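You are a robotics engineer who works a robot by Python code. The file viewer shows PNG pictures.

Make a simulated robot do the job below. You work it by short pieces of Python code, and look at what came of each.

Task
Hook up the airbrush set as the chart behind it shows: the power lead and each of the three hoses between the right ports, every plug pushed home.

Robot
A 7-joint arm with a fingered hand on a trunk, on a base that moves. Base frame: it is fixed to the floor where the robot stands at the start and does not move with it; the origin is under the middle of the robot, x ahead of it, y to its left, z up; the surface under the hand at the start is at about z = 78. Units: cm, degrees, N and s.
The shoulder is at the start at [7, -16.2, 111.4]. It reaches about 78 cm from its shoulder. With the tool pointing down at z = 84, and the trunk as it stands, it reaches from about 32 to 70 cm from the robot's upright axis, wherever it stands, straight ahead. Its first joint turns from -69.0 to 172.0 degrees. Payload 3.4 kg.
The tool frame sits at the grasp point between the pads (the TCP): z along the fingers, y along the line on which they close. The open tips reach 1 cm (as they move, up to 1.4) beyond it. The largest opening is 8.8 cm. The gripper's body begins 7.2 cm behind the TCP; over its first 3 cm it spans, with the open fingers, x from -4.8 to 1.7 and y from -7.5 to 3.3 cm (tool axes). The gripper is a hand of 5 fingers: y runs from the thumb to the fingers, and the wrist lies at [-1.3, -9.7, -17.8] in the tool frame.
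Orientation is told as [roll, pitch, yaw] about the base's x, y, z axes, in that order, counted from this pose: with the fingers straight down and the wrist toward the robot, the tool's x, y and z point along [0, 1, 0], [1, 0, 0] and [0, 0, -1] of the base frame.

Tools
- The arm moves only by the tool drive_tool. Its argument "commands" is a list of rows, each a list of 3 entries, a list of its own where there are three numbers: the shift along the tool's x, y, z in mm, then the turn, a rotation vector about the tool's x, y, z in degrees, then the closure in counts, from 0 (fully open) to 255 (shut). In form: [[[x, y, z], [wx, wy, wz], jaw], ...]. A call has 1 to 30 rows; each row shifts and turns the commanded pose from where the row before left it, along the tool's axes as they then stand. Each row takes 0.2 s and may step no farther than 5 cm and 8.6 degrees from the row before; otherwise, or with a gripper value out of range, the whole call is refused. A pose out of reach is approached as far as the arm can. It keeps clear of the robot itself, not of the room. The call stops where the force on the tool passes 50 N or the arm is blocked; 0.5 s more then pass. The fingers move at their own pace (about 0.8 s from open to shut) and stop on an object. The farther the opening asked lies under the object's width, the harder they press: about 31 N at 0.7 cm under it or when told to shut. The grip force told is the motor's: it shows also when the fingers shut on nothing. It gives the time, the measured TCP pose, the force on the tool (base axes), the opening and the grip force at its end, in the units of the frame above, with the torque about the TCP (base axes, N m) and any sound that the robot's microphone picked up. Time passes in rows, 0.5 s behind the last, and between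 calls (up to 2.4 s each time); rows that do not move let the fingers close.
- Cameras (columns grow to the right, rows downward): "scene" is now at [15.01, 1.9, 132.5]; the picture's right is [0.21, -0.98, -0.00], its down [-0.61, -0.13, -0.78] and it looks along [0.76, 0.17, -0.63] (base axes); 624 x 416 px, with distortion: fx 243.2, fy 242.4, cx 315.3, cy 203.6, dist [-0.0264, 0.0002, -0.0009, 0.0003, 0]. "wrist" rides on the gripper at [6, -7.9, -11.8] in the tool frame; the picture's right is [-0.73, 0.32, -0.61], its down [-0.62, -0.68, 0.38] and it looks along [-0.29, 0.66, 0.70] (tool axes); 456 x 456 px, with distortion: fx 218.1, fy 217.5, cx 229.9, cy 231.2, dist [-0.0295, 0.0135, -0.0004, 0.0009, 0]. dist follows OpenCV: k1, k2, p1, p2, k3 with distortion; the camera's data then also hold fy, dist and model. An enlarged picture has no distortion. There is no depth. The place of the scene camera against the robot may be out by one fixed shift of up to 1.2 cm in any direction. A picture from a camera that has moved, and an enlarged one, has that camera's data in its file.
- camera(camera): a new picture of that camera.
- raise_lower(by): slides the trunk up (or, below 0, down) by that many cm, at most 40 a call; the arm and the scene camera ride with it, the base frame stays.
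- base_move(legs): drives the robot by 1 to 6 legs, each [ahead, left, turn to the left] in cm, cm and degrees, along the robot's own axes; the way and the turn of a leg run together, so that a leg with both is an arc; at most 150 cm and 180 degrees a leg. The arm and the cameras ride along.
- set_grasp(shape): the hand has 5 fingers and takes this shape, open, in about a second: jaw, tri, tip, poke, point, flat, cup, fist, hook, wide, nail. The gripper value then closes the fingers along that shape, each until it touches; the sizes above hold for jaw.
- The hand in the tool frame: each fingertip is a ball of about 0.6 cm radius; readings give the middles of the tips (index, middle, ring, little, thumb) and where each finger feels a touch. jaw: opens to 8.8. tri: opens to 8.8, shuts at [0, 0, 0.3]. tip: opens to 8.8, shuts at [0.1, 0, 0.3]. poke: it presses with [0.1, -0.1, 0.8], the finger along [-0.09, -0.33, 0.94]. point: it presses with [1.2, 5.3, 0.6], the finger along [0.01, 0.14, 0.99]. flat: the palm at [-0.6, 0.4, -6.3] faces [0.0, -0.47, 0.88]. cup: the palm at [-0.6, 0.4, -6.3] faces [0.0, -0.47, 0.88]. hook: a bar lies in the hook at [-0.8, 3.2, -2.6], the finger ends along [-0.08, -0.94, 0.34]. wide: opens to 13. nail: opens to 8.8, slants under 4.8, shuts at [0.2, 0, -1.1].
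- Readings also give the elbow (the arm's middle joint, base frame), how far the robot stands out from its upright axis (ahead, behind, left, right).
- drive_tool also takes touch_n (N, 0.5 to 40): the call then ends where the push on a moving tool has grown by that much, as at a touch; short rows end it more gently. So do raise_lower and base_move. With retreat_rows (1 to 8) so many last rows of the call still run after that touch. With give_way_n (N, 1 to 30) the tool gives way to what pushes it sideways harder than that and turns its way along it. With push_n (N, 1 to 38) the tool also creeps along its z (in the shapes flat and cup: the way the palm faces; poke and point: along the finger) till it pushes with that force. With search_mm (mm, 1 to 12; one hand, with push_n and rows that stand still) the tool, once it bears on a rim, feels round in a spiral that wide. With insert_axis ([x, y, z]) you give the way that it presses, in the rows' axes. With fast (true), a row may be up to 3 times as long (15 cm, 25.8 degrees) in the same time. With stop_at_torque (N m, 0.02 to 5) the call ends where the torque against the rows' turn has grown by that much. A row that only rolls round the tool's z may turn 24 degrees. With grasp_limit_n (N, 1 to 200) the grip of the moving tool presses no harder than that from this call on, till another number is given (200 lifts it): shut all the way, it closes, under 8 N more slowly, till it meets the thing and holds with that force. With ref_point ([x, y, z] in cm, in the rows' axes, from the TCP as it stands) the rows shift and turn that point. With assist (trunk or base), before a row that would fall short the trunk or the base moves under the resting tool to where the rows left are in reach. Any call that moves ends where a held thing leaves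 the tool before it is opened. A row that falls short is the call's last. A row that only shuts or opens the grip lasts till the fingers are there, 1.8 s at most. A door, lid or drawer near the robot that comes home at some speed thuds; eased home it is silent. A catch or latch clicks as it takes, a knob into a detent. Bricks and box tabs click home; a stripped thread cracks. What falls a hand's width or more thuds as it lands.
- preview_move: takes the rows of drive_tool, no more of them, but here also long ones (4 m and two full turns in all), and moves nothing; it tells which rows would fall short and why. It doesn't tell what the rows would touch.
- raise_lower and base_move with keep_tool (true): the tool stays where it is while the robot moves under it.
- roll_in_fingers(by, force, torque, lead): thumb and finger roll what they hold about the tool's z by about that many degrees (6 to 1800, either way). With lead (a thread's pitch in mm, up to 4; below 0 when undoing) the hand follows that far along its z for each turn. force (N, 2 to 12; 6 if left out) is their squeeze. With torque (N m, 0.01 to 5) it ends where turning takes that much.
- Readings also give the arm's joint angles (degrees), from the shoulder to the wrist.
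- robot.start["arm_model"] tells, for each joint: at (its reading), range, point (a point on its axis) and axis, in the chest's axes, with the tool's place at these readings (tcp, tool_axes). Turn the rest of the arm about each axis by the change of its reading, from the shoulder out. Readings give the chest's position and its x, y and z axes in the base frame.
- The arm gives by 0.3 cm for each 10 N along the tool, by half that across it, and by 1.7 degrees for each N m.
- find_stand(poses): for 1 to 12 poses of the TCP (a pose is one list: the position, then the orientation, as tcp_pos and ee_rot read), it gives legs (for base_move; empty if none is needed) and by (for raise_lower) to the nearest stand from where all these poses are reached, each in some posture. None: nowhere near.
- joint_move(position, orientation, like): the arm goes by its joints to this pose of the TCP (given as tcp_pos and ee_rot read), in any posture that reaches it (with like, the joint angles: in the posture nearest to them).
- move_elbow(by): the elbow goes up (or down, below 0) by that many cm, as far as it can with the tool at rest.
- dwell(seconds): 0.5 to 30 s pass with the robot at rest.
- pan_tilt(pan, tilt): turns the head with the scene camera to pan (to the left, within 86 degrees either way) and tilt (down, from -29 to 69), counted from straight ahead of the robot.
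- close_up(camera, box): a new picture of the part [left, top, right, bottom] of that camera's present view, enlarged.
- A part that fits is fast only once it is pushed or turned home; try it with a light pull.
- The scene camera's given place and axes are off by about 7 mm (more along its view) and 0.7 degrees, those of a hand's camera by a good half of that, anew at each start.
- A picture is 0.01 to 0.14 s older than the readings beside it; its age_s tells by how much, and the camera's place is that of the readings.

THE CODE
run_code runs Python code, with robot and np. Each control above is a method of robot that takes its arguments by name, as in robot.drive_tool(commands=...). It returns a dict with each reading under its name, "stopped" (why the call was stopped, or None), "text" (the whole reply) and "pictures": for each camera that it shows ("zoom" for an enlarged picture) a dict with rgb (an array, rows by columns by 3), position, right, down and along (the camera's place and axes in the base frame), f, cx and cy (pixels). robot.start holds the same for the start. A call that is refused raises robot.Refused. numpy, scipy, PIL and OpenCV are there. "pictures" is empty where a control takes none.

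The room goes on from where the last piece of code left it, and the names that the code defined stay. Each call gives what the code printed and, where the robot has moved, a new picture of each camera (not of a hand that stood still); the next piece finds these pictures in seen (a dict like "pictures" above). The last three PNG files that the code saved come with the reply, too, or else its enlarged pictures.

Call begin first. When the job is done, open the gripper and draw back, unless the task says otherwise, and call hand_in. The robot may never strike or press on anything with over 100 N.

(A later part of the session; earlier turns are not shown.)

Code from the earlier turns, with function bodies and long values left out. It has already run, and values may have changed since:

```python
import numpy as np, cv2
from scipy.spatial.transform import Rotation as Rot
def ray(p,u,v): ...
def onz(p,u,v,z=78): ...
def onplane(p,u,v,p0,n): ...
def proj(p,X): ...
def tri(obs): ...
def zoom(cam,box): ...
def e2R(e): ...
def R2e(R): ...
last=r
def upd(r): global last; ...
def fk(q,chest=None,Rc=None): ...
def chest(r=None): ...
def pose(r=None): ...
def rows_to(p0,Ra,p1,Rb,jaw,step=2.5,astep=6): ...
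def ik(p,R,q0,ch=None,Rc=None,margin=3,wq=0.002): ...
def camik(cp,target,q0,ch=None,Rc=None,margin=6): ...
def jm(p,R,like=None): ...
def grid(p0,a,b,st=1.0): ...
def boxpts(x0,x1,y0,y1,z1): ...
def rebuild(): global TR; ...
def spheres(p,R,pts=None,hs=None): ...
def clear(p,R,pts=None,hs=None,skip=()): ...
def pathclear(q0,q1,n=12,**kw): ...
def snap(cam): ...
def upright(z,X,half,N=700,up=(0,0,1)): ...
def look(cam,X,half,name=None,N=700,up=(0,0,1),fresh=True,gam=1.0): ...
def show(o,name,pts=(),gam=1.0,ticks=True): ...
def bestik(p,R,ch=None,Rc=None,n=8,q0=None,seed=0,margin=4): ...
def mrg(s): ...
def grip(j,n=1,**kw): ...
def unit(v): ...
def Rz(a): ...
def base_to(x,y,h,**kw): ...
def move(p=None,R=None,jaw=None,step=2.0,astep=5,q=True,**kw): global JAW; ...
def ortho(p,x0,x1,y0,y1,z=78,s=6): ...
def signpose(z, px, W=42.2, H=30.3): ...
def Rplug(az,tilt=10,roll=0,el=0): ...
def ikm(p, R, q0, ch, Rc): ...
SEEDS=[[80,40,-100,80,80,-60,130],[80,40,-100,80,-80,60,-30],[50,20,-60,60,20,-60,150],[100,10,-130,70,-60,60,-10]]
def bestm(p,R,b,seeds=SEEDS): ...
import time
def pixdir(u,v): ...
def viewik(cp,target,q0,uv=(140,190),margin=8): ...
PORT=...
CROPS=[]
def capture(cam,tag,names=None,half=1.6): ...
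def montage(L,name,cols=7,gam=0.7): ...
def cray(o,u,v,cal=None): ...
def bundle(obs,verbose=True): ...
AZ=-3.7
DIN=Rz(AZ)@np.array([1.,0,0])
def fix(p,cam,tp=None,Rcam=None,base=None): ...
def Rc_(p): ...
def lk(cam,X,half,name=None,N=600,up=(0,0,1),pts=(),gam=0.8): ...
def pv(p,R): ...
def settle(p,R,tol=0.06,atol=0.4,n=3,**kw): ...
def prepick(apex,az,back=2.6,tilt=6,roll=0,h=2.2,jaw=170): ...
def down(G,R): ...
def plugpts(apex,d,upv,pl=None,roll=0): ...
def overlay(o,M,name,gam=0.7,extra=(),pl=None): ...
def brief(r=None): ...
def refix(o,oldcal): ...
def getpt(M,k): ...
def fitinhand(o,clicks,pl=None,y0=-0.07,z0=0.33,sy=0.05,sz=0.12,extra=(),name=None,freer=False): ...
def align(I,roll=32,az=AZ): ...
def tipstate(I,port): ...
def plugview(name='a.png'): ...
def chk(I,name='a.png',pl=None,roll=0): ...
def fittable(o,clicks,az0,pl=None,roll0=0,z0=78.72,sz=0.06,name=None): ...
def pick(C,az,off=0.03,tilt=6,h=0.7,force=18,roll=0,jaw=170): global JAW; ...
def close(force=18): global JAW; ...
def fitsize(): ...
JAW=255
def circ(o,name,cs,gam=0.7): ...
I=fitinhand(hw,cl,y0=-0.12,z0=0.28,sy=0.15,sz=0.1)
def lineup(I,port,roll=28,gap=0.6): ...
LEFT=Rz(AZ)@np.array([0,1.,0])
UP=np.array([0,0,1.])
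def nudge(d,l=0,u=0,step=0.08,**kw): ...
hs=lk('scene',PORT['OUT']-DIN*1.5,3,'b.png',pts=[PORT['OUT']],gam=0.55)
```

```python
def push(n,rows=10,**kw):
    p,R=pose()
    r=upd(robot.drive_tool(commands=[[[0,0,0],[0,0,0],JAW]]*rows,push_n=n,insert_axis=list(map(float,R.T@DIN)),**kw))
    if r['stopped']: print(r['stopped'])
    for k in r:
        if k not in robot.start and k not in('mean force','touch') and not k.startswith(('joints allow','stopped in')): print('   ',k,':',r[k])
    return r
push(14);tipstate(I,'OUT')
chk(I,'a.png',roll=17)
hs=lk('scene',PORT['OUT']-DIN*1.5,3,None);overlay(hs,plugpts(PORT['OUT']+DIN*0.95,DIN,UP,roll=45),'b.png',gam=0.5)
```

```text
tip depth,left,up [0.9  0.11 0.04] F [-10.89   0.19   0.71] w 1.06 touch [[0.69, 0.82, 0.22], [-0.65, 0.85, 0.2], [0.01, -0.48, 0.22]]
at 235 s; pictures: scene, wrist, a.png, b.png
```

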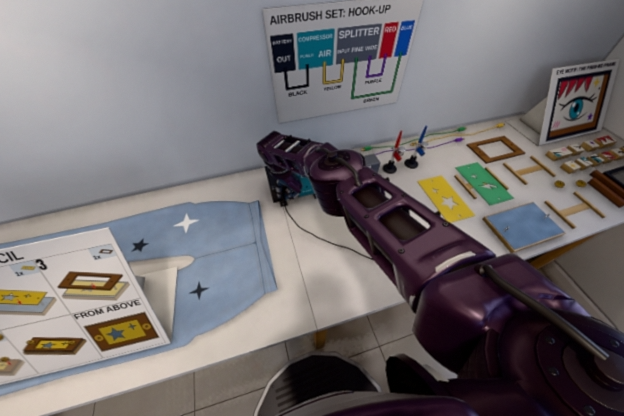

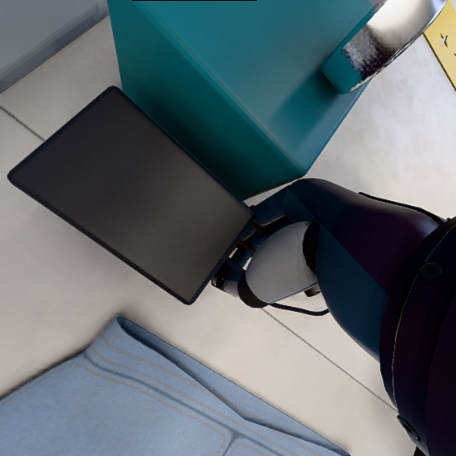

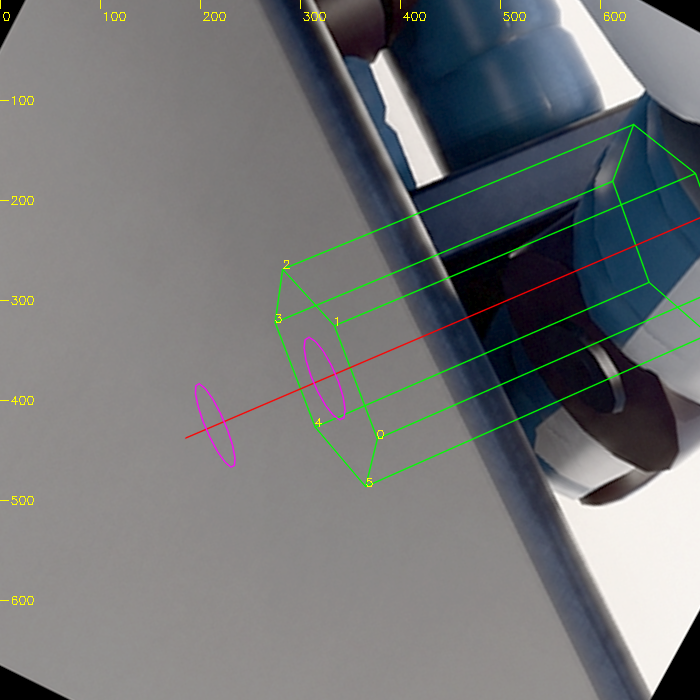

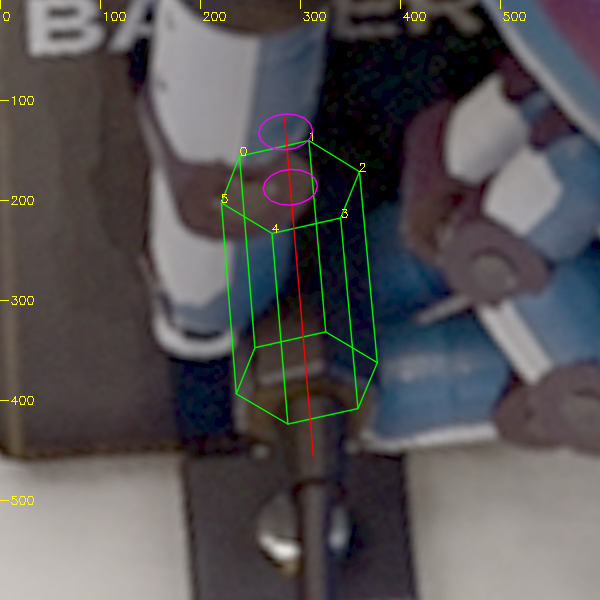

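```python
nudge(-0.25);tipstate(I,'OUT')
def release(up=3.0,back=0.6):
    global JAW
    r=grip(215);r=grip(185);JAW=185
    p,R=pose();move(p-R[:,2]*up-DIN*back,R,step=0.5,q=False,touch_n=5)
release()
p,R=pose();move(p-DIN*4.5+[0,0,-0.3],R,step=1,q=False);upd(robot.dwell(seconds=0.5))
vw=lk('wrist',PORT['OUT']-DIN*1.5,3,None,up=DIN);show(vw,'a.png',gam=0.55)
overlay(vw,plugpts(PORT['OUT']+DIN*0.95,DIN,UP,roll=45),'b.png',gam=0.55)
hs=lk('scene',PORT['OUT']-DIN*1.5,3,'c.png',gam=0.5)
```

```text
tip depth,left,up [ 0.84  0.15 -0.07] F [-8.02  1.76  0.97] w 1.09 touch [[0.63, 0.71, 0.18], [-0.68, 0.78, 0.17], [0.18, -0.49, 0.19]]
at 243 s; pictures: scene, wrist, a.png, b.png, c.png
```

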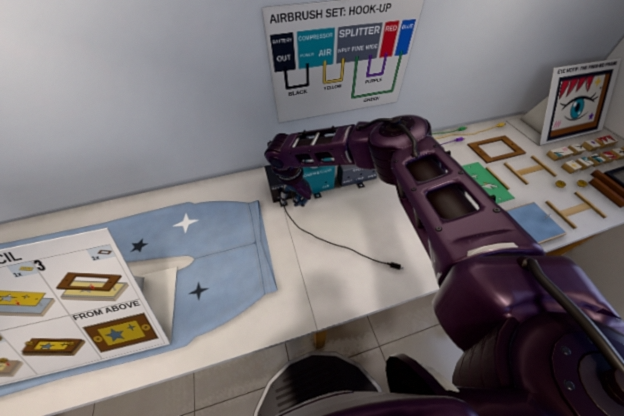

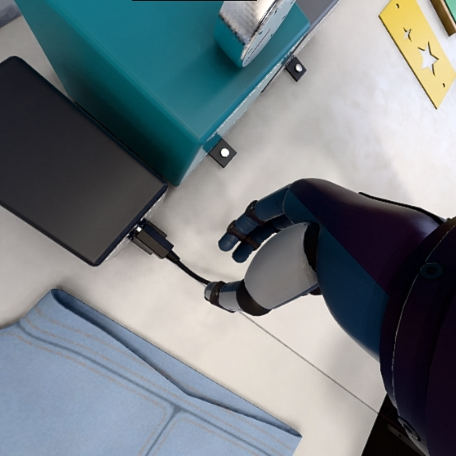

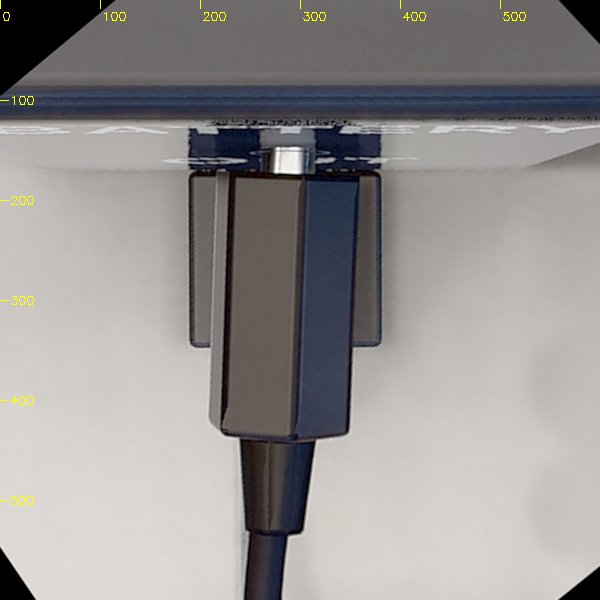

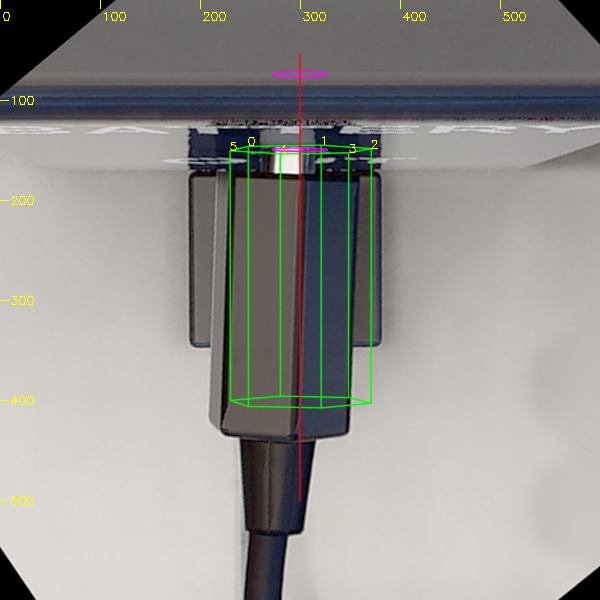

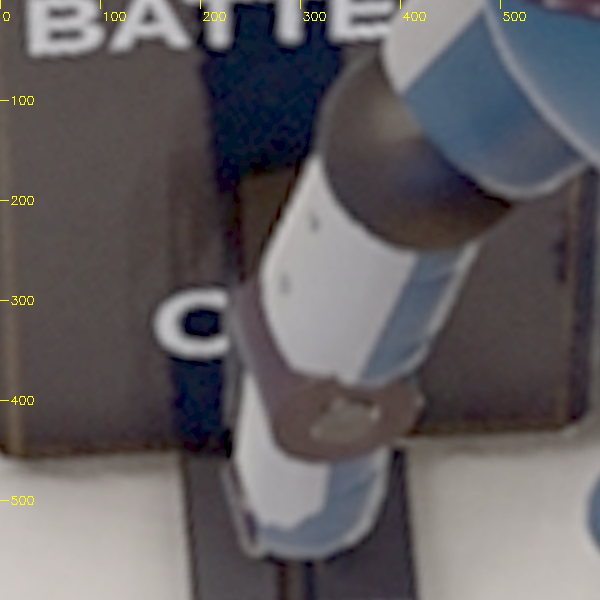

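```python
Bc=onz(vw,284,365,82.6);print(Bc, Rz(-AZ)@(Bc-PORT['OUT']))
r=upd(robot.set_grasp(shape='tip'));r=grip(175);JAW=175
Rt=Rplug(AZ,20,25);G=Bc-Rt@np.array([0,-0.25,0.3])
print(bestm(G,Rt,(17.8,28,0,122),SEEDS[:1]))
move(G-Rt[:,2]*3,Rt,step=1,astep=3,q=False,touch_n=4)
move(G,Rt,step=0.4,touch_n=3);upd(robot.dwell(seconds=0.5))
vw=lk('wrist',PORT['OUT']-DIN*1.5,3,'a.png',up=DIN,gam=0.55)
hs=lk('scene',PORT['OUT']-DIN*1.5,3,'b.png',gam=0.5)
```

```text
[79.1  18.71 82.6 ] [-2.16  0.16 -0.  ]
[(9, array([  78.,   15., -115.,   61.,   70.,  -62.,  163.]))]
t 249.2 tcp [78.95, 18.3, 82.82] rot [20.0, 24.9, -93.6] F [-0.2, 0.5, 0.8] w 2.76 ff 0.1 stop None
   q [77.7, 16.8, -112.8, 62.7, 67.8, -64.1, 163.1] elb [54.55, 5.61, 114.41] base [17.76, 27.98, 0.4] chz 121.85
   err [-0.02 -0.07  0.07] 0.1 None
at 250 s; pictures: scene, wrist, a.png, b.png
```

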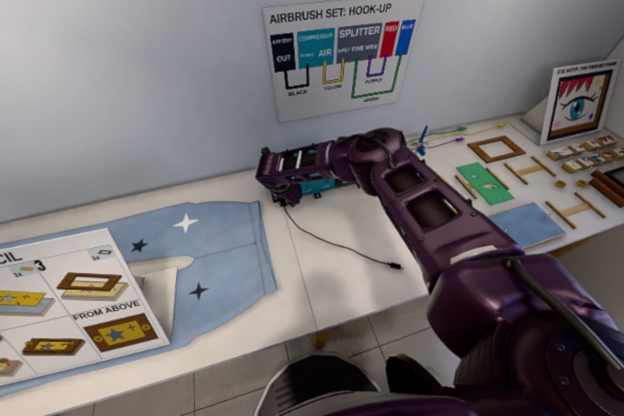

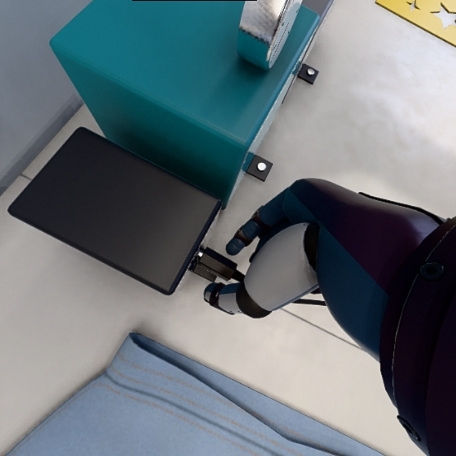

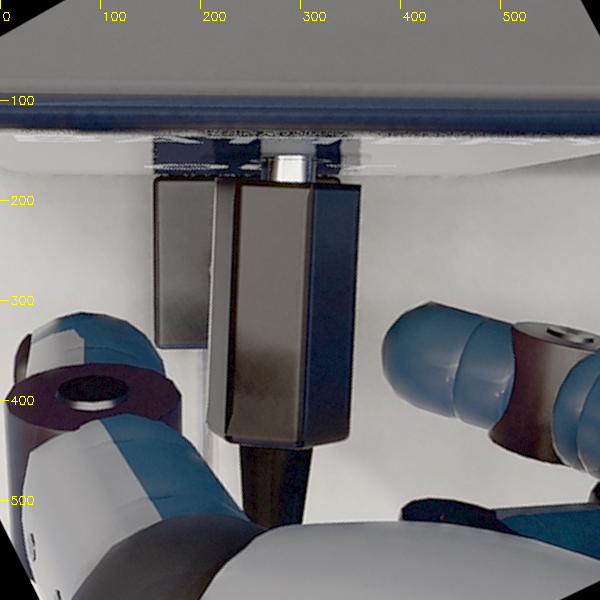

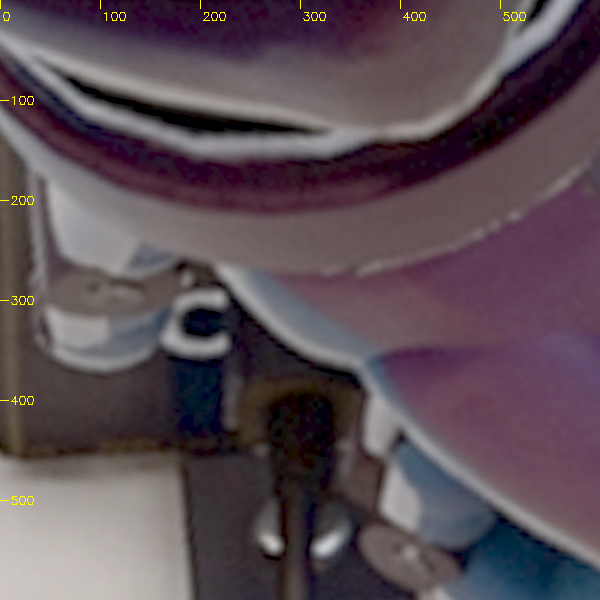

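```python
r=grip(255,grasp_limit_n=6);JAW=255
r=grip(255,n=3,grasp_limit_n=22);print(r['grip_width'],r['finger_force'],r.get('touch'),r.get('mean force'))
p0=pose()[0]
r=push(12,rows=10);print(Rz(-AZ)@(pose()[0]-p0),r['mean force'],r.get('touch'))
vw=lk('wrist',PORT['OUT']-DIN*1.5,3,'a.png',up=DIN,gam=0.55)
r=push(18,rows=10);print(Rz(-AZ)@(pose()[0]-p0),r['mean force'],r.get('touch'))
vw=lk('wrist',PORT['OUT']-DIN*1.5,3,'b.png',up=DIN,gam=0.55)
```

```text
0.79 22.2 [[0.15, 0.7, 0.29], None, None, None, [0.0, -0.6, 0.08]] [-2.0, -2.03, 0.1]
    heard : snap
[ 0.44 -0.2   0.  ] [-8.23, -1.95, 0.09] [[0.15, 0.71, 0.29], None, None, None, [-0.03, -0.65, 0.24]]
[ 0.67 -0.08 -0.01] [-15.83, -1.33, 1.18] [[0.05, 0.82, 0.3], None, None, None, [0.0, -0.57, 0.21]]
at 257 s; pictures: scene, wrist, a.png, b.png
```

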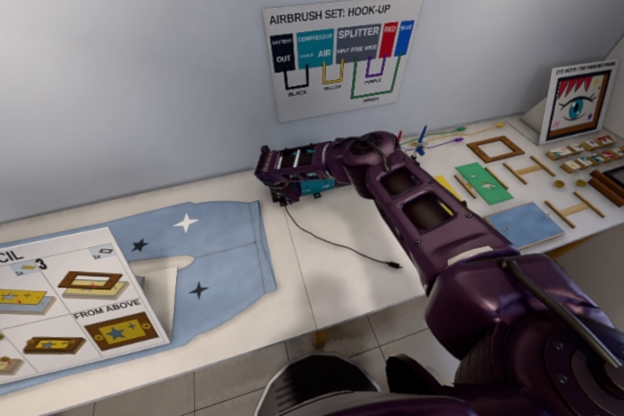

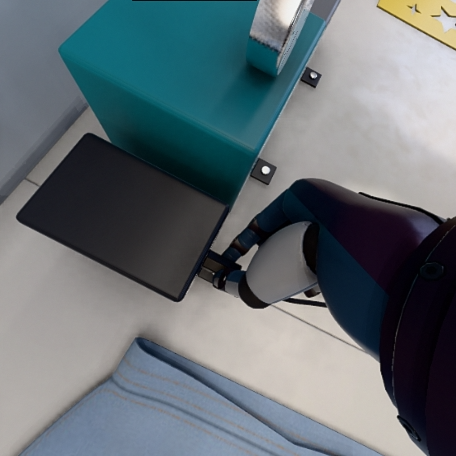

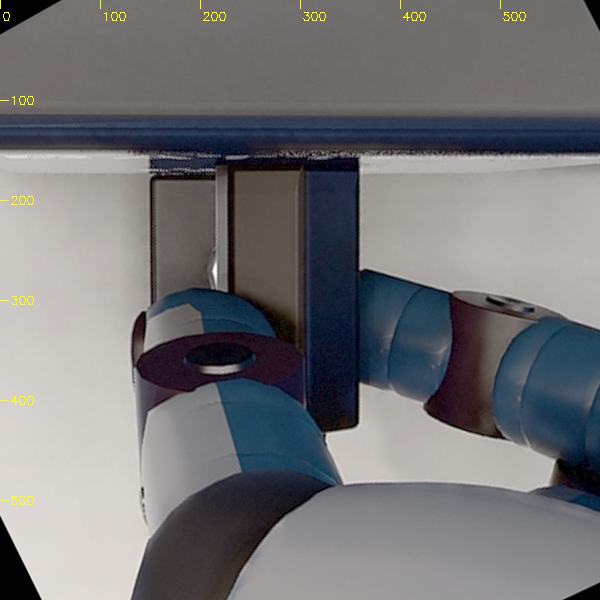

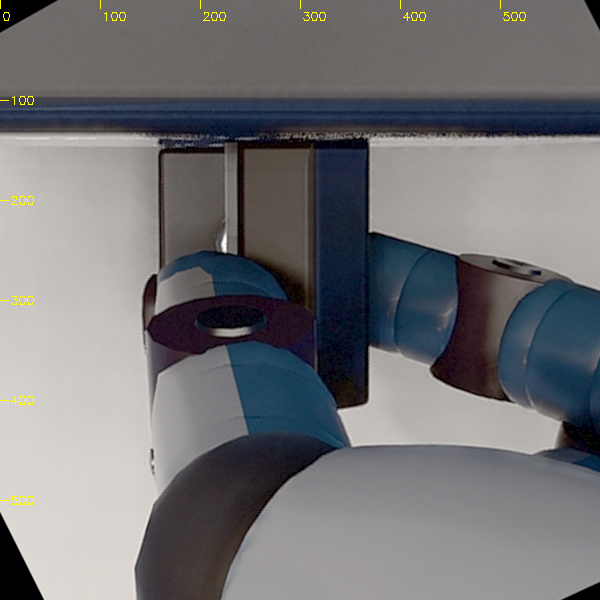

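```python
def relax(n=3):
    for i in range(n):
        F=Rz(-AZ)@np.array(last.get('mean force',last['contact_force']))
        if F[0]>-3: break
        nudge(max(-0.45,F[0]*0.035))
    print('relaxed',last.get('mean force'))
relax();release(up=3.5)
p,R=pose();move(p-DIN*1.0,R,step=1,q=False);upd(robot.dwell(seconds=0.5))
vw=lk('wrist',PORT['OUT']-DIN*1.5,3,'a.png',up=DIN,gam=0.55)
p,R=pose();move(p+[-6,-3,5],Rplug(AZ,10,28),step=1.5,q=False)
r=upd(robot.pan_tilt(pan=-30,tilt=60))
o=lk('scene',[55,-5,78.6],25,'b.png',up=(1,0,0))
```

```text
relaxed [-2.0, -0.79, 0.49]
at 269 s; pictures: scene, wrist, a.png, b.png
```

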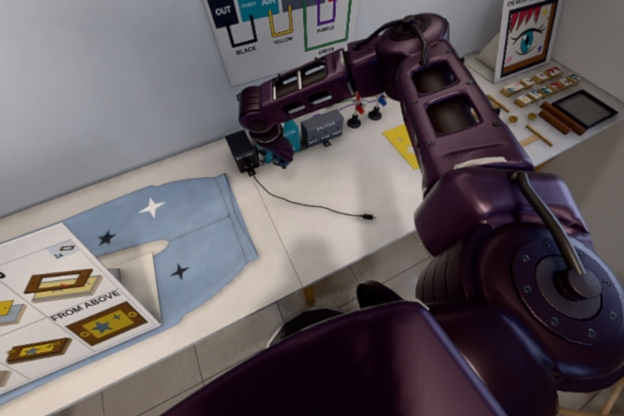

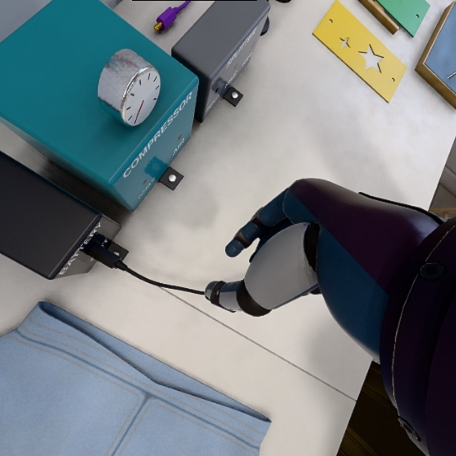

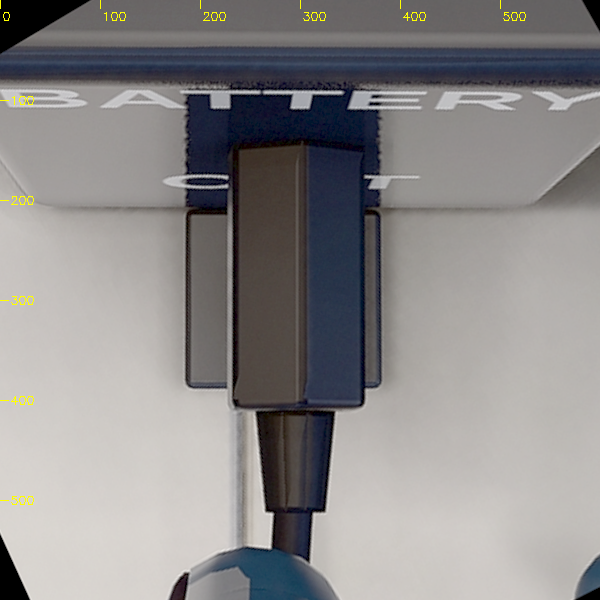

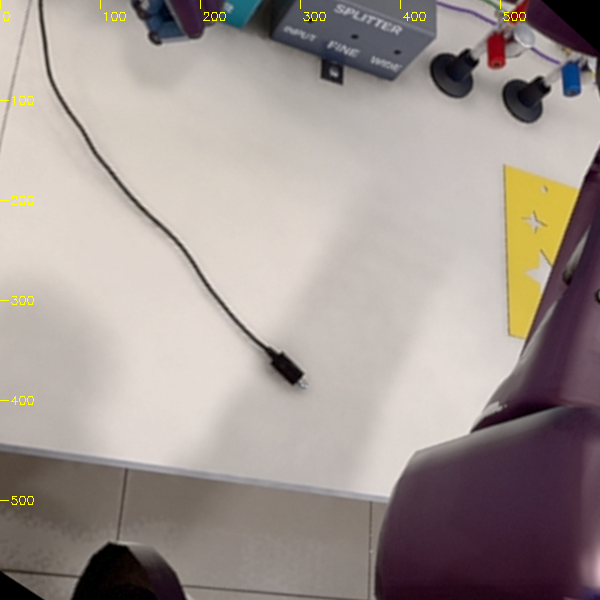

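```python
A=onz(o,305,386,78.65);E=onz(o,270,350,78.65);az2=np.degrees(np.arctan2(*(A-E)[1::-1]));C2=(A+E)/2;print(C2,az2)
def pathscan(poses,b,seeds):
    ch=np.array([b[0],b[1]-0.2,b[3]],float);Rc=Rz(b[2]);best=None
    for q0 in seeds:
        qs=[];qq=np.array(q0,float);ok=True
        for p,R in poses[::-1]:
            s,e=ikm(np.array(p,float),R,qq,ch,Rc)
            if e>0.1 or (qs and np.abs(s-qq).max()>75): ok=False;break
            qs.append(s);qq=s
        if ok:
            m=min(mrg(s) for s in qs)
            if best is None or m>best[0]: best=(round(m),[s.round(0) for s in qs[::-1]])
    return best
def swing(C,az,port,tilt=20,roll=25,n=5):
    Pe=PORT[port]-DIN*1.6;P1=PORT[port]-DIN*9
    L=[(np.array([C[0],C[1],79]),Rplug(az,tilt,0))]
    for a in np.linspace(0,1,n): L.append((np.array([C[0],C[1],83])*(1-a)+P1*a,Rplug(az+(AZ-az)*a,tilt,roll*a)))
    return L+[(Pe,Rplug(AZ,tilt,roll))]
B2=[[75,30,-115,70,-105,55,-25]]
L=swing(C2,az2,'POWER');t0=time.time()
for bx,by,h in [(17.8,28,0),(19,20,0),(19,12,0),(19,20,20),(19,10,20),(19,0,20),(19,0,40),(19,10,40),(19,20,40)]:
    for cz in (122,128,134):
        b=pathscan(L,(bx,by,h,cz),B2)
        if b: print((bx,by,h,cz),b[0],b[1][0],b[1][-1])
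print(time.time()-t0)
```

```text
[48.93 -3.91 78.65] -130.19174900976003
(17.8, 28, 0, 122) 2 [  74.   52. -124.   78.  -62.   76.   61.] [  79.   25. -117.   63. -109.   57.  -23.]
(17.8, 28, 0, 128) 6 [  64.   44. -122.   63.  -60.   73.   54.] [  70.   20. -114.   49. -111.   52.  -28.]
(19, 20, 0, 122) 7 [  74.   46. -124.   89.  -63.   70.   75.] [  80.   16. -120.   65. -109.   60.  -13.]
(19, 20, 0, 128) 8 [  64.   40. -122.   75.  -63.   67.   68.] [  70.   12. -116.   51. -112.   56.  -18.]
(19, 20, 0, 134) 9 [  55.   32. -120.   56.  -60.   67.   59.] [  57.    0. -104.   20. -116.   49.  -36.]
(19, 12, 0, 122) 6 [  74.   37. -123.   91.  -62.   65.   86.] [  79.    4. -119.   55. -106.   63.  -12.]
(19, 12, 0, 128) 6 [  65.   32. -122.   78.  -63.   64.   79.] [  67.   -2. -115.   38. -110.   59.  -20.]
(19, 20, 20, 122) 5 [  63.   73. -117.   98.  -67.   64.   75.] [  81.   46. -119.   84. -117.   61.   -2.]
(19, 20, 20, 128) 9 [  54.   64. -116.   85.  -62.   58.   67.] [  71.   41. -116.   73. -119.   56.   -3.]
(19, 20, 20, 134) 13 [  46.   54. -115.   68.  -55.   56.   58.] [  61.   34. -113.   58. -120.   49.   -7.]
(19, 10, 20, 122) 9 [  66.   61. -117.  103.  -68.   59.   91.] [  82.   30. -122.   76. -110.   63.    3.]
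(19, 10, 20, 128) 10 [  57.   54. -116.   90.  -65.   55.   84.] [  72.   26. -118.   65. -114.   59.    1.]
(19, 10, 20, 134) 12 [  49.   45. -115.   74.  -60.   53.   74.] [  62.   19. -115.   47. -114.   53.   -6.]
(19, 0, 20, 122) 8 [  68.   45. -117.  100.  -66.   55.  103.] [  81.   12. -122.   59. -101.   65.    1.]
(19, 0, 20, 128) 8 [  59.   40. -116.   88.  -65.   53.   95.] [  70.    7. -117.   43. -106.   62.   -5.]
(19, 0, 40, 122) 8 [  58.   70. -112.  109.  -68.   46.  102.] [  82.   43. -122.   80. -109.   65.   13.]
(19, 0, 40, 128) 11 [  50.   62. -112.   97.  -63.   42.   92.] [  72.   38. -119.   69. -111.   60.   11.]
(19, 0, 40, 134) 14 [  44.   53. -112.   81.  -54.   40.   80.] [  62.   31. -115.   52. -111.   54.    6.]
(19, 10, 40, 122) 4 [  51.   83. -112.  108.  -64.   48.   83.] [  80.   60. -119.   91. -118.   64.   10.]
(19, 10, 40, 128) 10 [  43.   73. -112.   96.  -57.   42.   75.] [  70.   54. -117.   81. -120.   58.   11.]
(19, 10, 40, 134) 16 [  37.   63. -112.   80.  -46.   41.   63.] [  60.   47. -114.   67. -120.   50.    9.]
(19, 20, 40, 122) 3 [-17.  91. -54. 100. -52.  48.  59.] [  75.   75. -115.   95. -122.   60.    2.]
(19, 20, 40, 128) 12 [  34.   80. -111.   87.  -45.   45.   52.] [  64.   68. -113.   85. -124.   51.    5.]
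(19, 20, 40, 134) 20 [  23.   68. -105.   71.  -38.   46.   44.] [  55.   60. -112.   72. -124.   43.    5.]
5.5155158042907715
at 269 s; pictures: none, as the robot has not moved
```

```python
p,R=pose();move(p+[-4,0,3],R,q=False)
r=upd(robot.raise_lower(by=10))
base_to(18.5,10,20)
q=np.array(last['joint angles'])
Rp=Rplug(az2,20,0);P=np.array([C2[0]+1,C2[1]+1,88])
o_=bestm(P,Rp,(*last['robot x, y, heading'],last['chest position'][2]),[[52,48,-115,80,-62,54,77]]);print(o_)
s=o_[0][1];print(pathclear(q,s,n=30))
for a in np.linspace(0,1,7):
    pp_,_,pts=fk(q+(s-q)*a,*chest());print(pp_,pts[3],pts[5])
```

```text
t 274.7 tcp [69.24, 13.65, 103.82] rot [10.1, 27.8, -73.9] F [0.8, -0.2, 0.2] w 2.36 ff 0.1 stop None
   q [94.5, 40.1, -115.6, 107.1, 75.2, -74.0, 170.1] elb [60.34, -10.98, 133.85] base [18.32, 9.52, 20.2] chz 133.17
[(23, array([  64.,   55., -117.,   95.,  -64.,   58.,   88.]))]
{'sign': 26.0, 'comp': 11.3, 'bat': 12.8, 'spl': 20.0, 'red': 22.2, 'blue': 28.0, 'eye': 66.1, 'gauge': 10.8, 'wall': 18.5, 'table': 8.4}
[ 69.3   13.85 103.88] [ 60.88 -10.7  133.93] [ 64.94  13.13 123.67]
[ 73.22  18.72 103.08] [ 60.47 -12.01 131.69] [ 65.53  11.07 120.22]
[ 72.65  22.06 103.09] [ 59.82 -13.36 129.6 ] [ 65.72   8.77 116.75]
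[ 67.84  22.55 101.52] [ 58.95 -14.76 127.7 ] [ 65.5    6.23 113.33]
[60.77 18.87 97.5 ] [ 57.9  -16.18 126.01] [ 64.87   3.47 110.03]
[54.12 10.43 92.15] [ 56.68 -17.61 124.55] [ 63.83   0.49 106.92]
[50.13 -1.86 87.95] [ 55.34 -19.05 123.34] [ 62.41  -2.67 104.07]
at 275 s; pictures: scene, wrist
```

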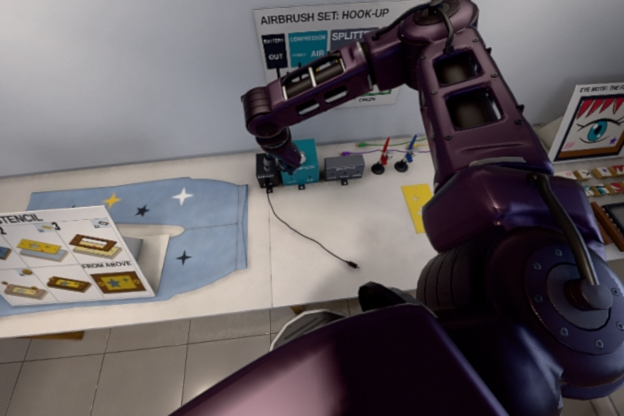

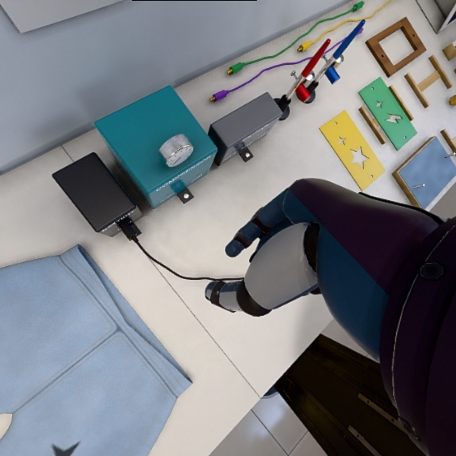

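```python
jm(P,Rp,s)
move(np.array([C2[0],C2[1],82.5]),Rp,jaw=170,step=1.5,touch_n=4);upd(robot.dwell(seconds=0.5))
tw=lk('wrist',C2,3,'a.png',up=-Rp[:,2],N=700)
```

```text
t 278.0 tcp [49.9, -2.94, 87.93] rot [19.9, -0.3, 139.9] F [0.6, 0.3, 0.7] w 2.36 ff 0.2 stop None
   q [63.9, 56.4, -116.8, 96.0, -65.3, 58.2, 88.0] elb [54.7, -19.62, 123.58] base [18.32, 9.52, 20.1] chz 133.24
t 280.6 tcp [48.96, -3.94, 82.63] rot [19.8, 0.0, 139.8] F [0.2, 0.7, 0.3] w 2.78 ff 0.0 stop None
   q [55.6, 51.7, -116.1, 86.0, -64.0, 54.1, 81.2] elb [53.95, -18.28, 120.41] base [18.32, 9.52, 20.1] chz 133.24
   err [ 0.03 -0.03  0.13] 0.2 None
at 281 s; pictures: scene, wrist, a.png
```

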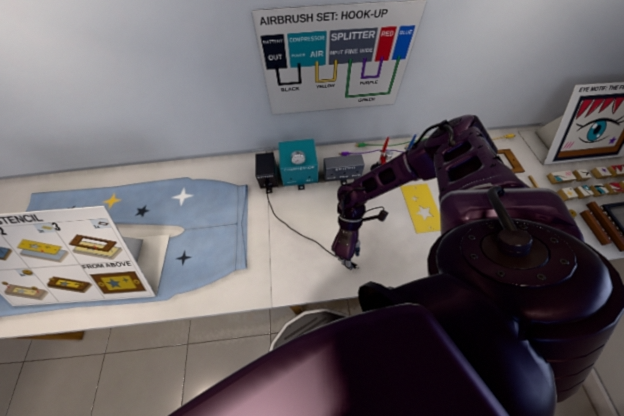

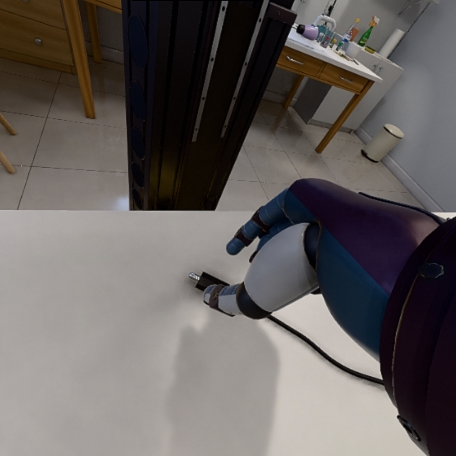

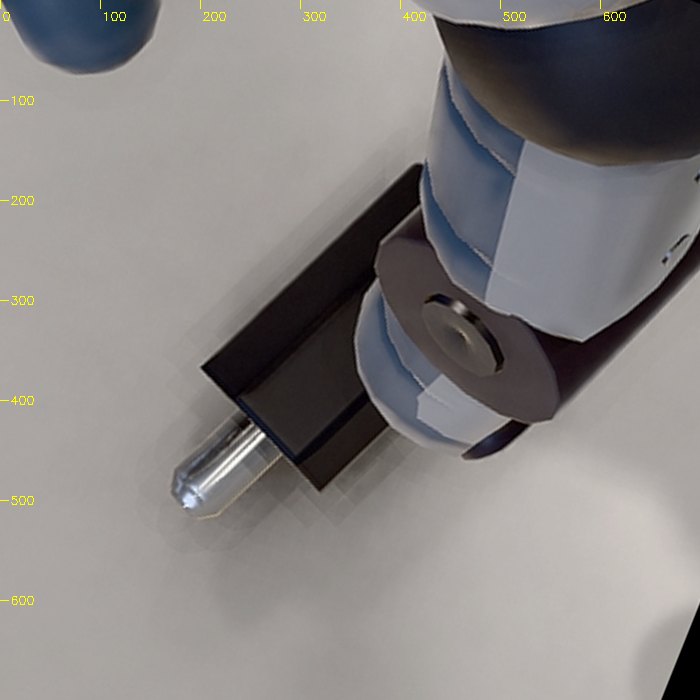

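```python
C,az=fittable(tw,dict(f2=(202,368),f1=(236,400),f0=(295,461),f5=(320,490),b2=(416,163),apex=(182,504)),az2,roll0=25,z0=78.68,name='a.png')
def pick2(C,az,off=0.3,tilt=20,h=0.8,roll=0,jaw=170):
    global JAW
    d=Rz(az)@np.array([1.,0,0]);R=Rplug(az,tilt,roll);G=np.array(C,float)-d*off-R@np.array([0.03,-0.2,0.3]);G[2]=79.0
    move(G+[0,0,h],R,jaw=jaw,step=0.6,astep=3,q=False,touch_n=4);upd(robot.dwell(seconds=0.5))
    p,_=pose();e=G+[0,0,h]-p
    r=move(p+e*[0.6,0.6,0]+[0,0,-h-0.5],R,step=0.08,q=False,touch_n=2.5)
    r=upd(robot.dwell(seconds=0.5));p,_=pose();print('down err (along,left,up)',Rz(-az)@(p-G),r['mean force'],r.get('touch'))
    return G,R
def close2(force=20,pn=3):
    global JAW
    r=grip(JAW,n=2,push_n=pn)
    r=grip(255,n=3,grasp_limit_n=7,push_n=pn);JAW=255
    print(r['tcp_pos'],r['grip_width'],r['finger_force'],r.get('mean force'),r.get('touch'))
    r=grip(255,n=4,grasp_limit_n=force,push_n=pn)
    print(r['tcp_pos'],r['grip_width'],r['finger_force'],r.get('mean force'),r['fingertips'],r.get('touch'))
G,R=pick2(C,az)
tw=lk('wrist',C,3,'b.png',up=-R[:,2],N=700)
close2()
hw=plugview('c.png')
```

```text
centre [49.07 -3.7  78.68] az,el,roll [-129.08   -0.09   30.16] res 0.6
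   err [0.   0.11 0.63] 0.3 stopped in row 13: the force on the tool changed by as much as was asked; the commanded pose now lies on the row's line, as far along as the tool got
down err (along,left,up) [-0.09 -0.09  0.05] [0.29, 0.22, 2.02] [[-0.49, 2.21, 0.89], None, None, None, [-0.48, -2.38, 0.87]]
[49.19, -3.15, 79.04] 0.93 7.4 [-0.1, 0.42, 2.76] [[0.13, 0.48, 0.19], None, None, None, [-0.07, -1.05, 0.47]]
[49.18, -3.18, 79.0] 0.62 19.9 [0.83, -0.85, 2.29] [[0.08, 0.69, 0.36], [-0.7, -0.27, -4.88], [-2.12, -0.35, -5.52], [-3.16, -0.5, -5.94], [-0.02, -1.15, 0.23]] [[0.04, 0.54, 0.29], None, None, None, [0.0, -0.89, 0.31]]
at 291 s; pictures: scene, wrist, a.png, b.png, c.png
```

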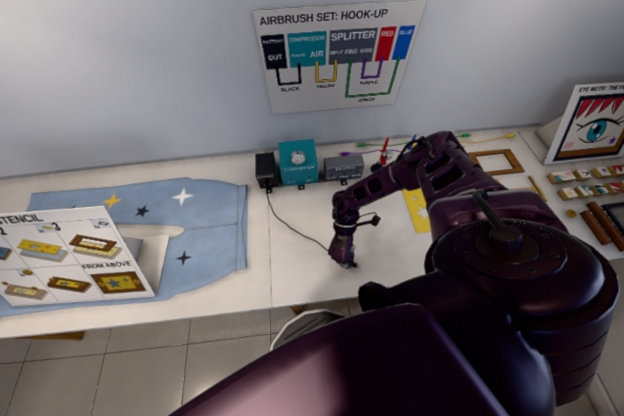

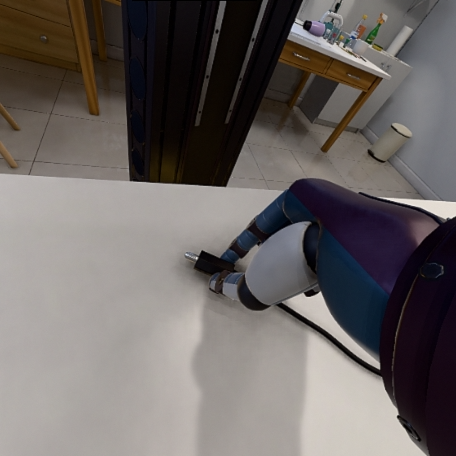

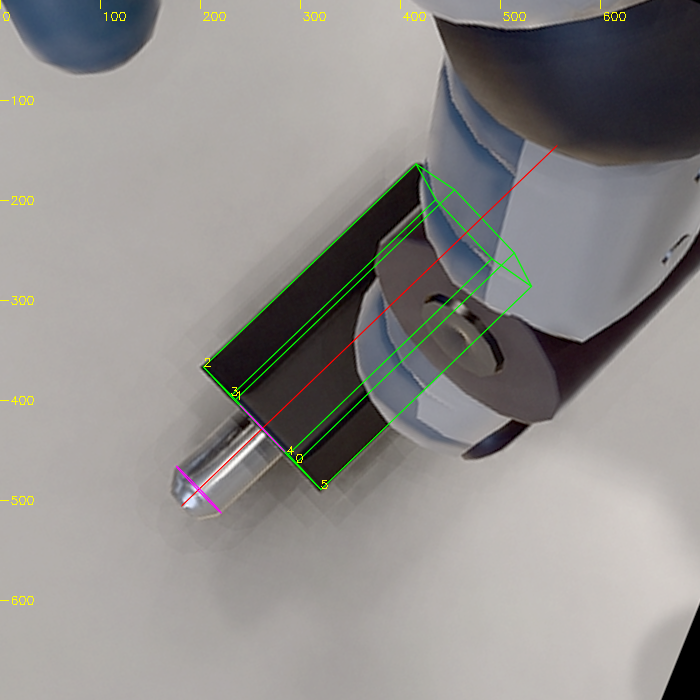

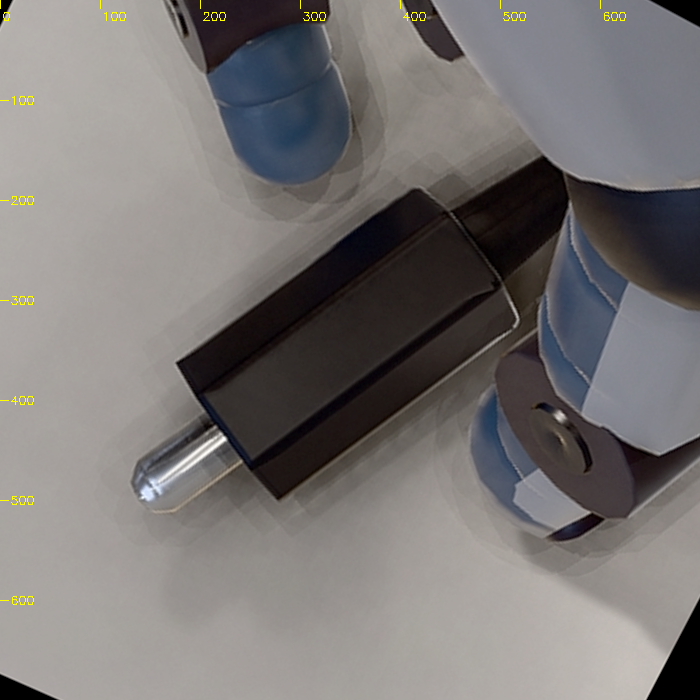

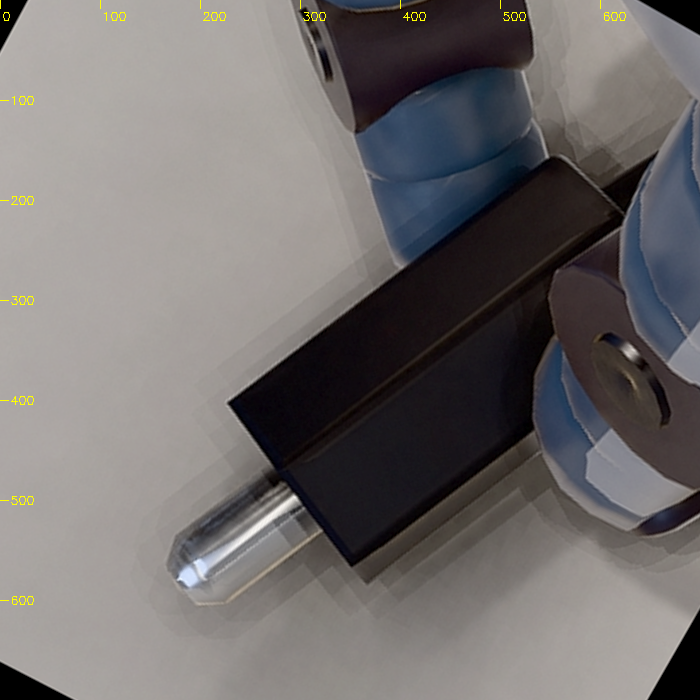

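```python
def mpath(L,step=1.5,astep=5,preview=False,**kw):
    p0,Ra=pose();rows=[]
    for p,R in L:
        rows+=rows_to(p0,Ra,np.array(p,float),R,JAW,step,astep);p0,Ra=np.array(p,float),R
    if preview:
        p0,Ra=pose();rows=[]
        for p,R in L:
            rows+=rows_to(p0,Ra,np.array(p,float),R,JAW,10,20);p0,Ra=np.array(p,float),R
        print(robot.preview_move(commands=rows[:30])['text'].split('fingertips')[0]);return
    for i in range(0,len(rows),30):
        r=upd(robot.drive_tool(commands=rows[i:i+30],**kw))
        if r['stopped'] or any(k.startswith('out of reach') for k in r): break
    brief()
p,R=pose();move(p+[0.7,0.7,3],R,step=0.5,q=False)
print(last['grip_width'],last['finger_force'],last.get('touch'))
plugview('a.png')
L=[([55,-3,83],Rplug(-95,20,5)),([62,-1,83.5],Rplug(-55,20,12)),([68,5,83.5],Rplug(-20,20,20)),(PORT['POWER']-DIN*8,Rplug(AZ,20,25))]
mpath(L+[(PORT['POWER']-DIN*1.6,Rplug(AZ,20,25))],preview=True)
```

```text
0.71 8.6 [[0.19, 0.52, 0.25], None, None, None, [0.05, -0.85, 0.28]]
every row is in reach
at 292 s; pictures: scene, wrist, a.png
```

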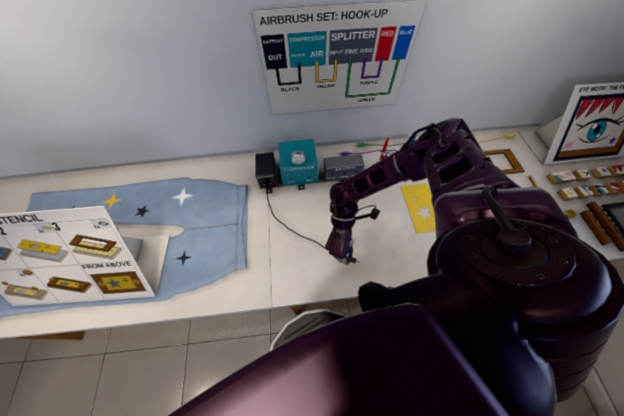

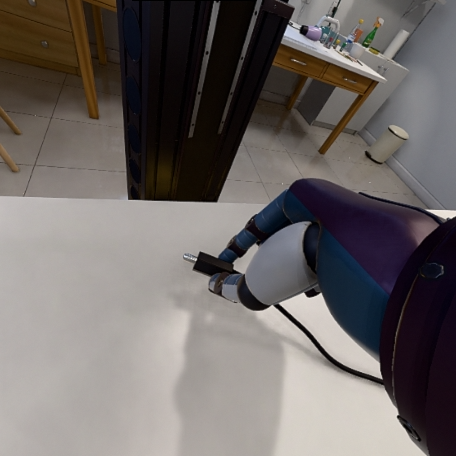

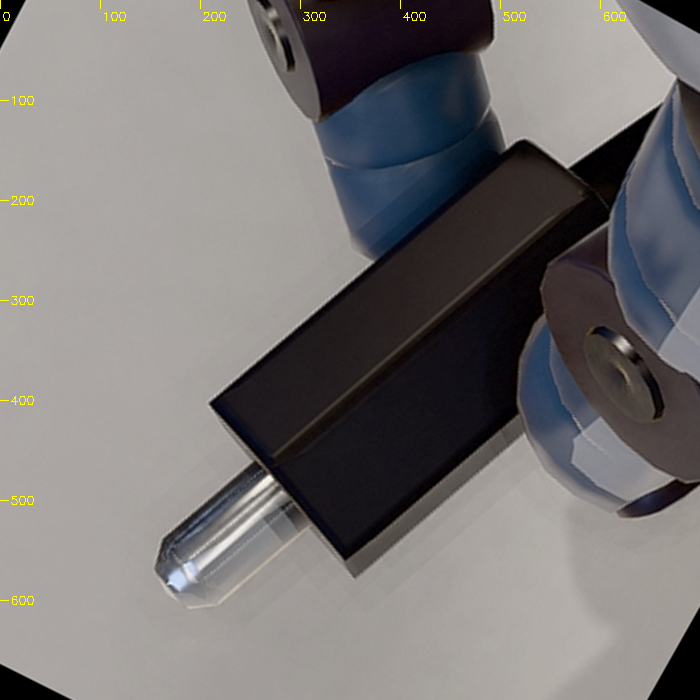

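```python
mpath(L,touch_n=6)
upd(robot.dwell(seconds=0.7))
hw=plugview('a.png')
n0=len(CROPS);capture('wrist','w7',['POWER','AIR']);montage(CROPS[n0:],'b.png',cols=2)
print(Rz(-AZ)@(pose()[0]-PORT['POWER']))
```

```text
t 304.2 tcp [72.79, 10.54, 82.6] rot [20.2, 25.1, -93.7] F [0.6, 0.4, 0.1] w 0.8 ff 8.7 stop None
   q [67.5, 24.8, -123.4, 71.9, -122.2, 57.2, 16.1] elb [59.12, -3.94, 120.91] base [18.32, 9.52, 20.1] chz 133.26
    touch : [[0.08, 0.49, 0.28], None, None, None, [-0.04, -0.74, 0.33]]
[-7.99 -0.1   0.  ]
at 305 s; pictures: scene, wrist, a.png, b.png
```

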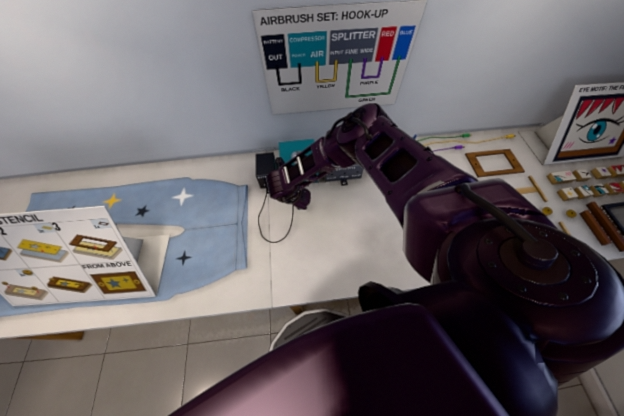

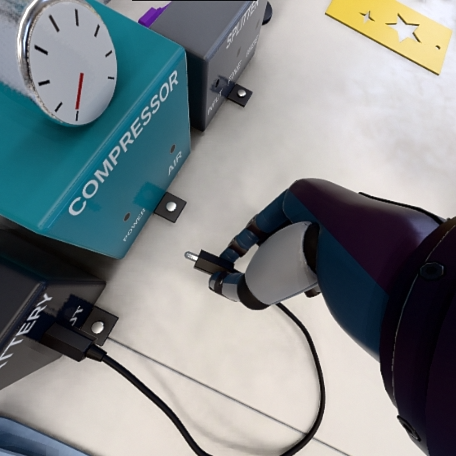

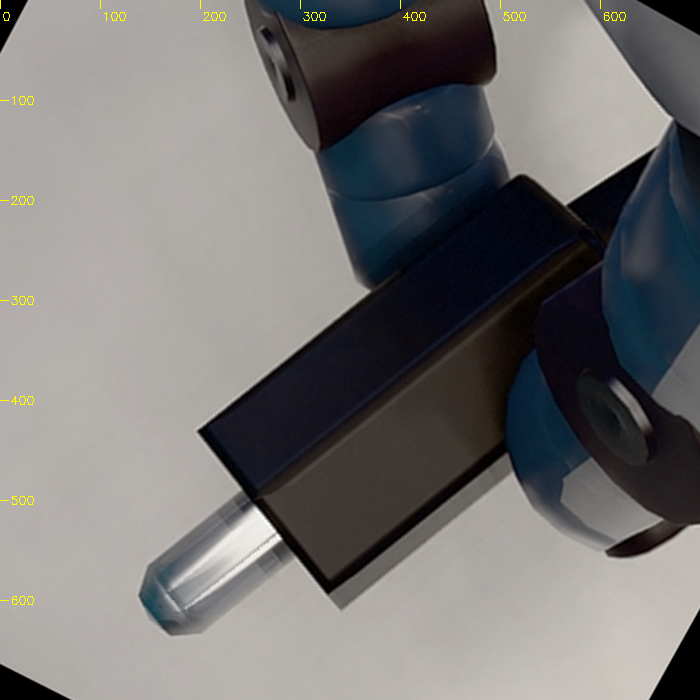

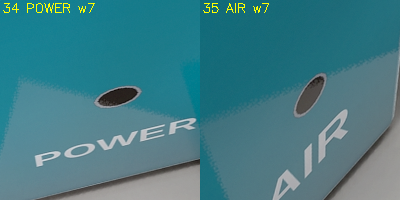

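```python
I=fitinhand(hw,dict(f2=(198,432),f1=(256,499),f0=(330,594),f5=(341,609),b2=(525,174),b1=(587,232),apex=(151,614)),y0=-0.35,z0=0.35,sy=0.15,sz=0.12,name='a.png')
PORT0={k:v.copy() for k,v in PORT.items()}
o=fix(CROPS[n0],'wrist',tp=CROPS[n0]['tp']);X=onz(o,118,97,PORT['POWER'][2]);print(Rz(-AZ)@(X-PORT['POWER']))
o=fix(CROPS[n0+1],'wrist',tp=CROPS[n0+1]['tp']);X2=onz(o,110,95,PORT['AIR'][2]);print(Rz(-AZ)@(X2-PORT['AIR']))
PORT['POWER']=X
def align(I,roll=25,az=AZ,tilt=20):
    R=Rplug(az,tilt,roll);d=Rz(az)@np.array([1.,0,0]);a=R@I['d'];ax=np.cross(a,d)
    return Rot.from_rotvec(ax/np.linalg.norm(ax)*np.arcsin(np.linalg.norm(ax))).as_matrix()@R
def approach(I,port,gap,roll=25):
    Ri=align(I,roll);P=PORT[port]-DIN*gap-Ri@I['apex']
    move(P,Ri,step=0.6,astep=2,q=False,touch_n=3);upd(robot.dwell(seconds=0.6));tipstate(I,port)
def both(I,port,name='b.png',half=2.6,gam=0.7):
    p,R=pose();A=p+R@I['apex']
    o=lk('wrist',(A-DIN*2.0+PORT[port])/2,half,None,N=800,up=DIN)
    show(o,name,[A,p+R@I['F'],p+R@(I['F']-I['d']*2.52),PORT[port]],gam=gam);return o
approach(I,'POWER',1.3)
bo=both(I,'POWER')
```

```text
F [ 1.91 -0.65  0.82] yaw,pitch [-5.55 20.13] +- [0.6  0.96] roll 13.1 r,body [0.73 2.53] c [-0.47  0.15] res 1.7
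[-0.07  0.14  0.  ]
[-0.06  0.12  0.  ]
tip depth,left,up [-1.25  0.05  0.12] F [ 0.34  0.2  -0.06] w 0.8 touch [[0.17, 0.51, 0.31], [0.14, -0.84, 0.3]]
at 308 s; pictures: scene, wrist, a.png, b.png
```

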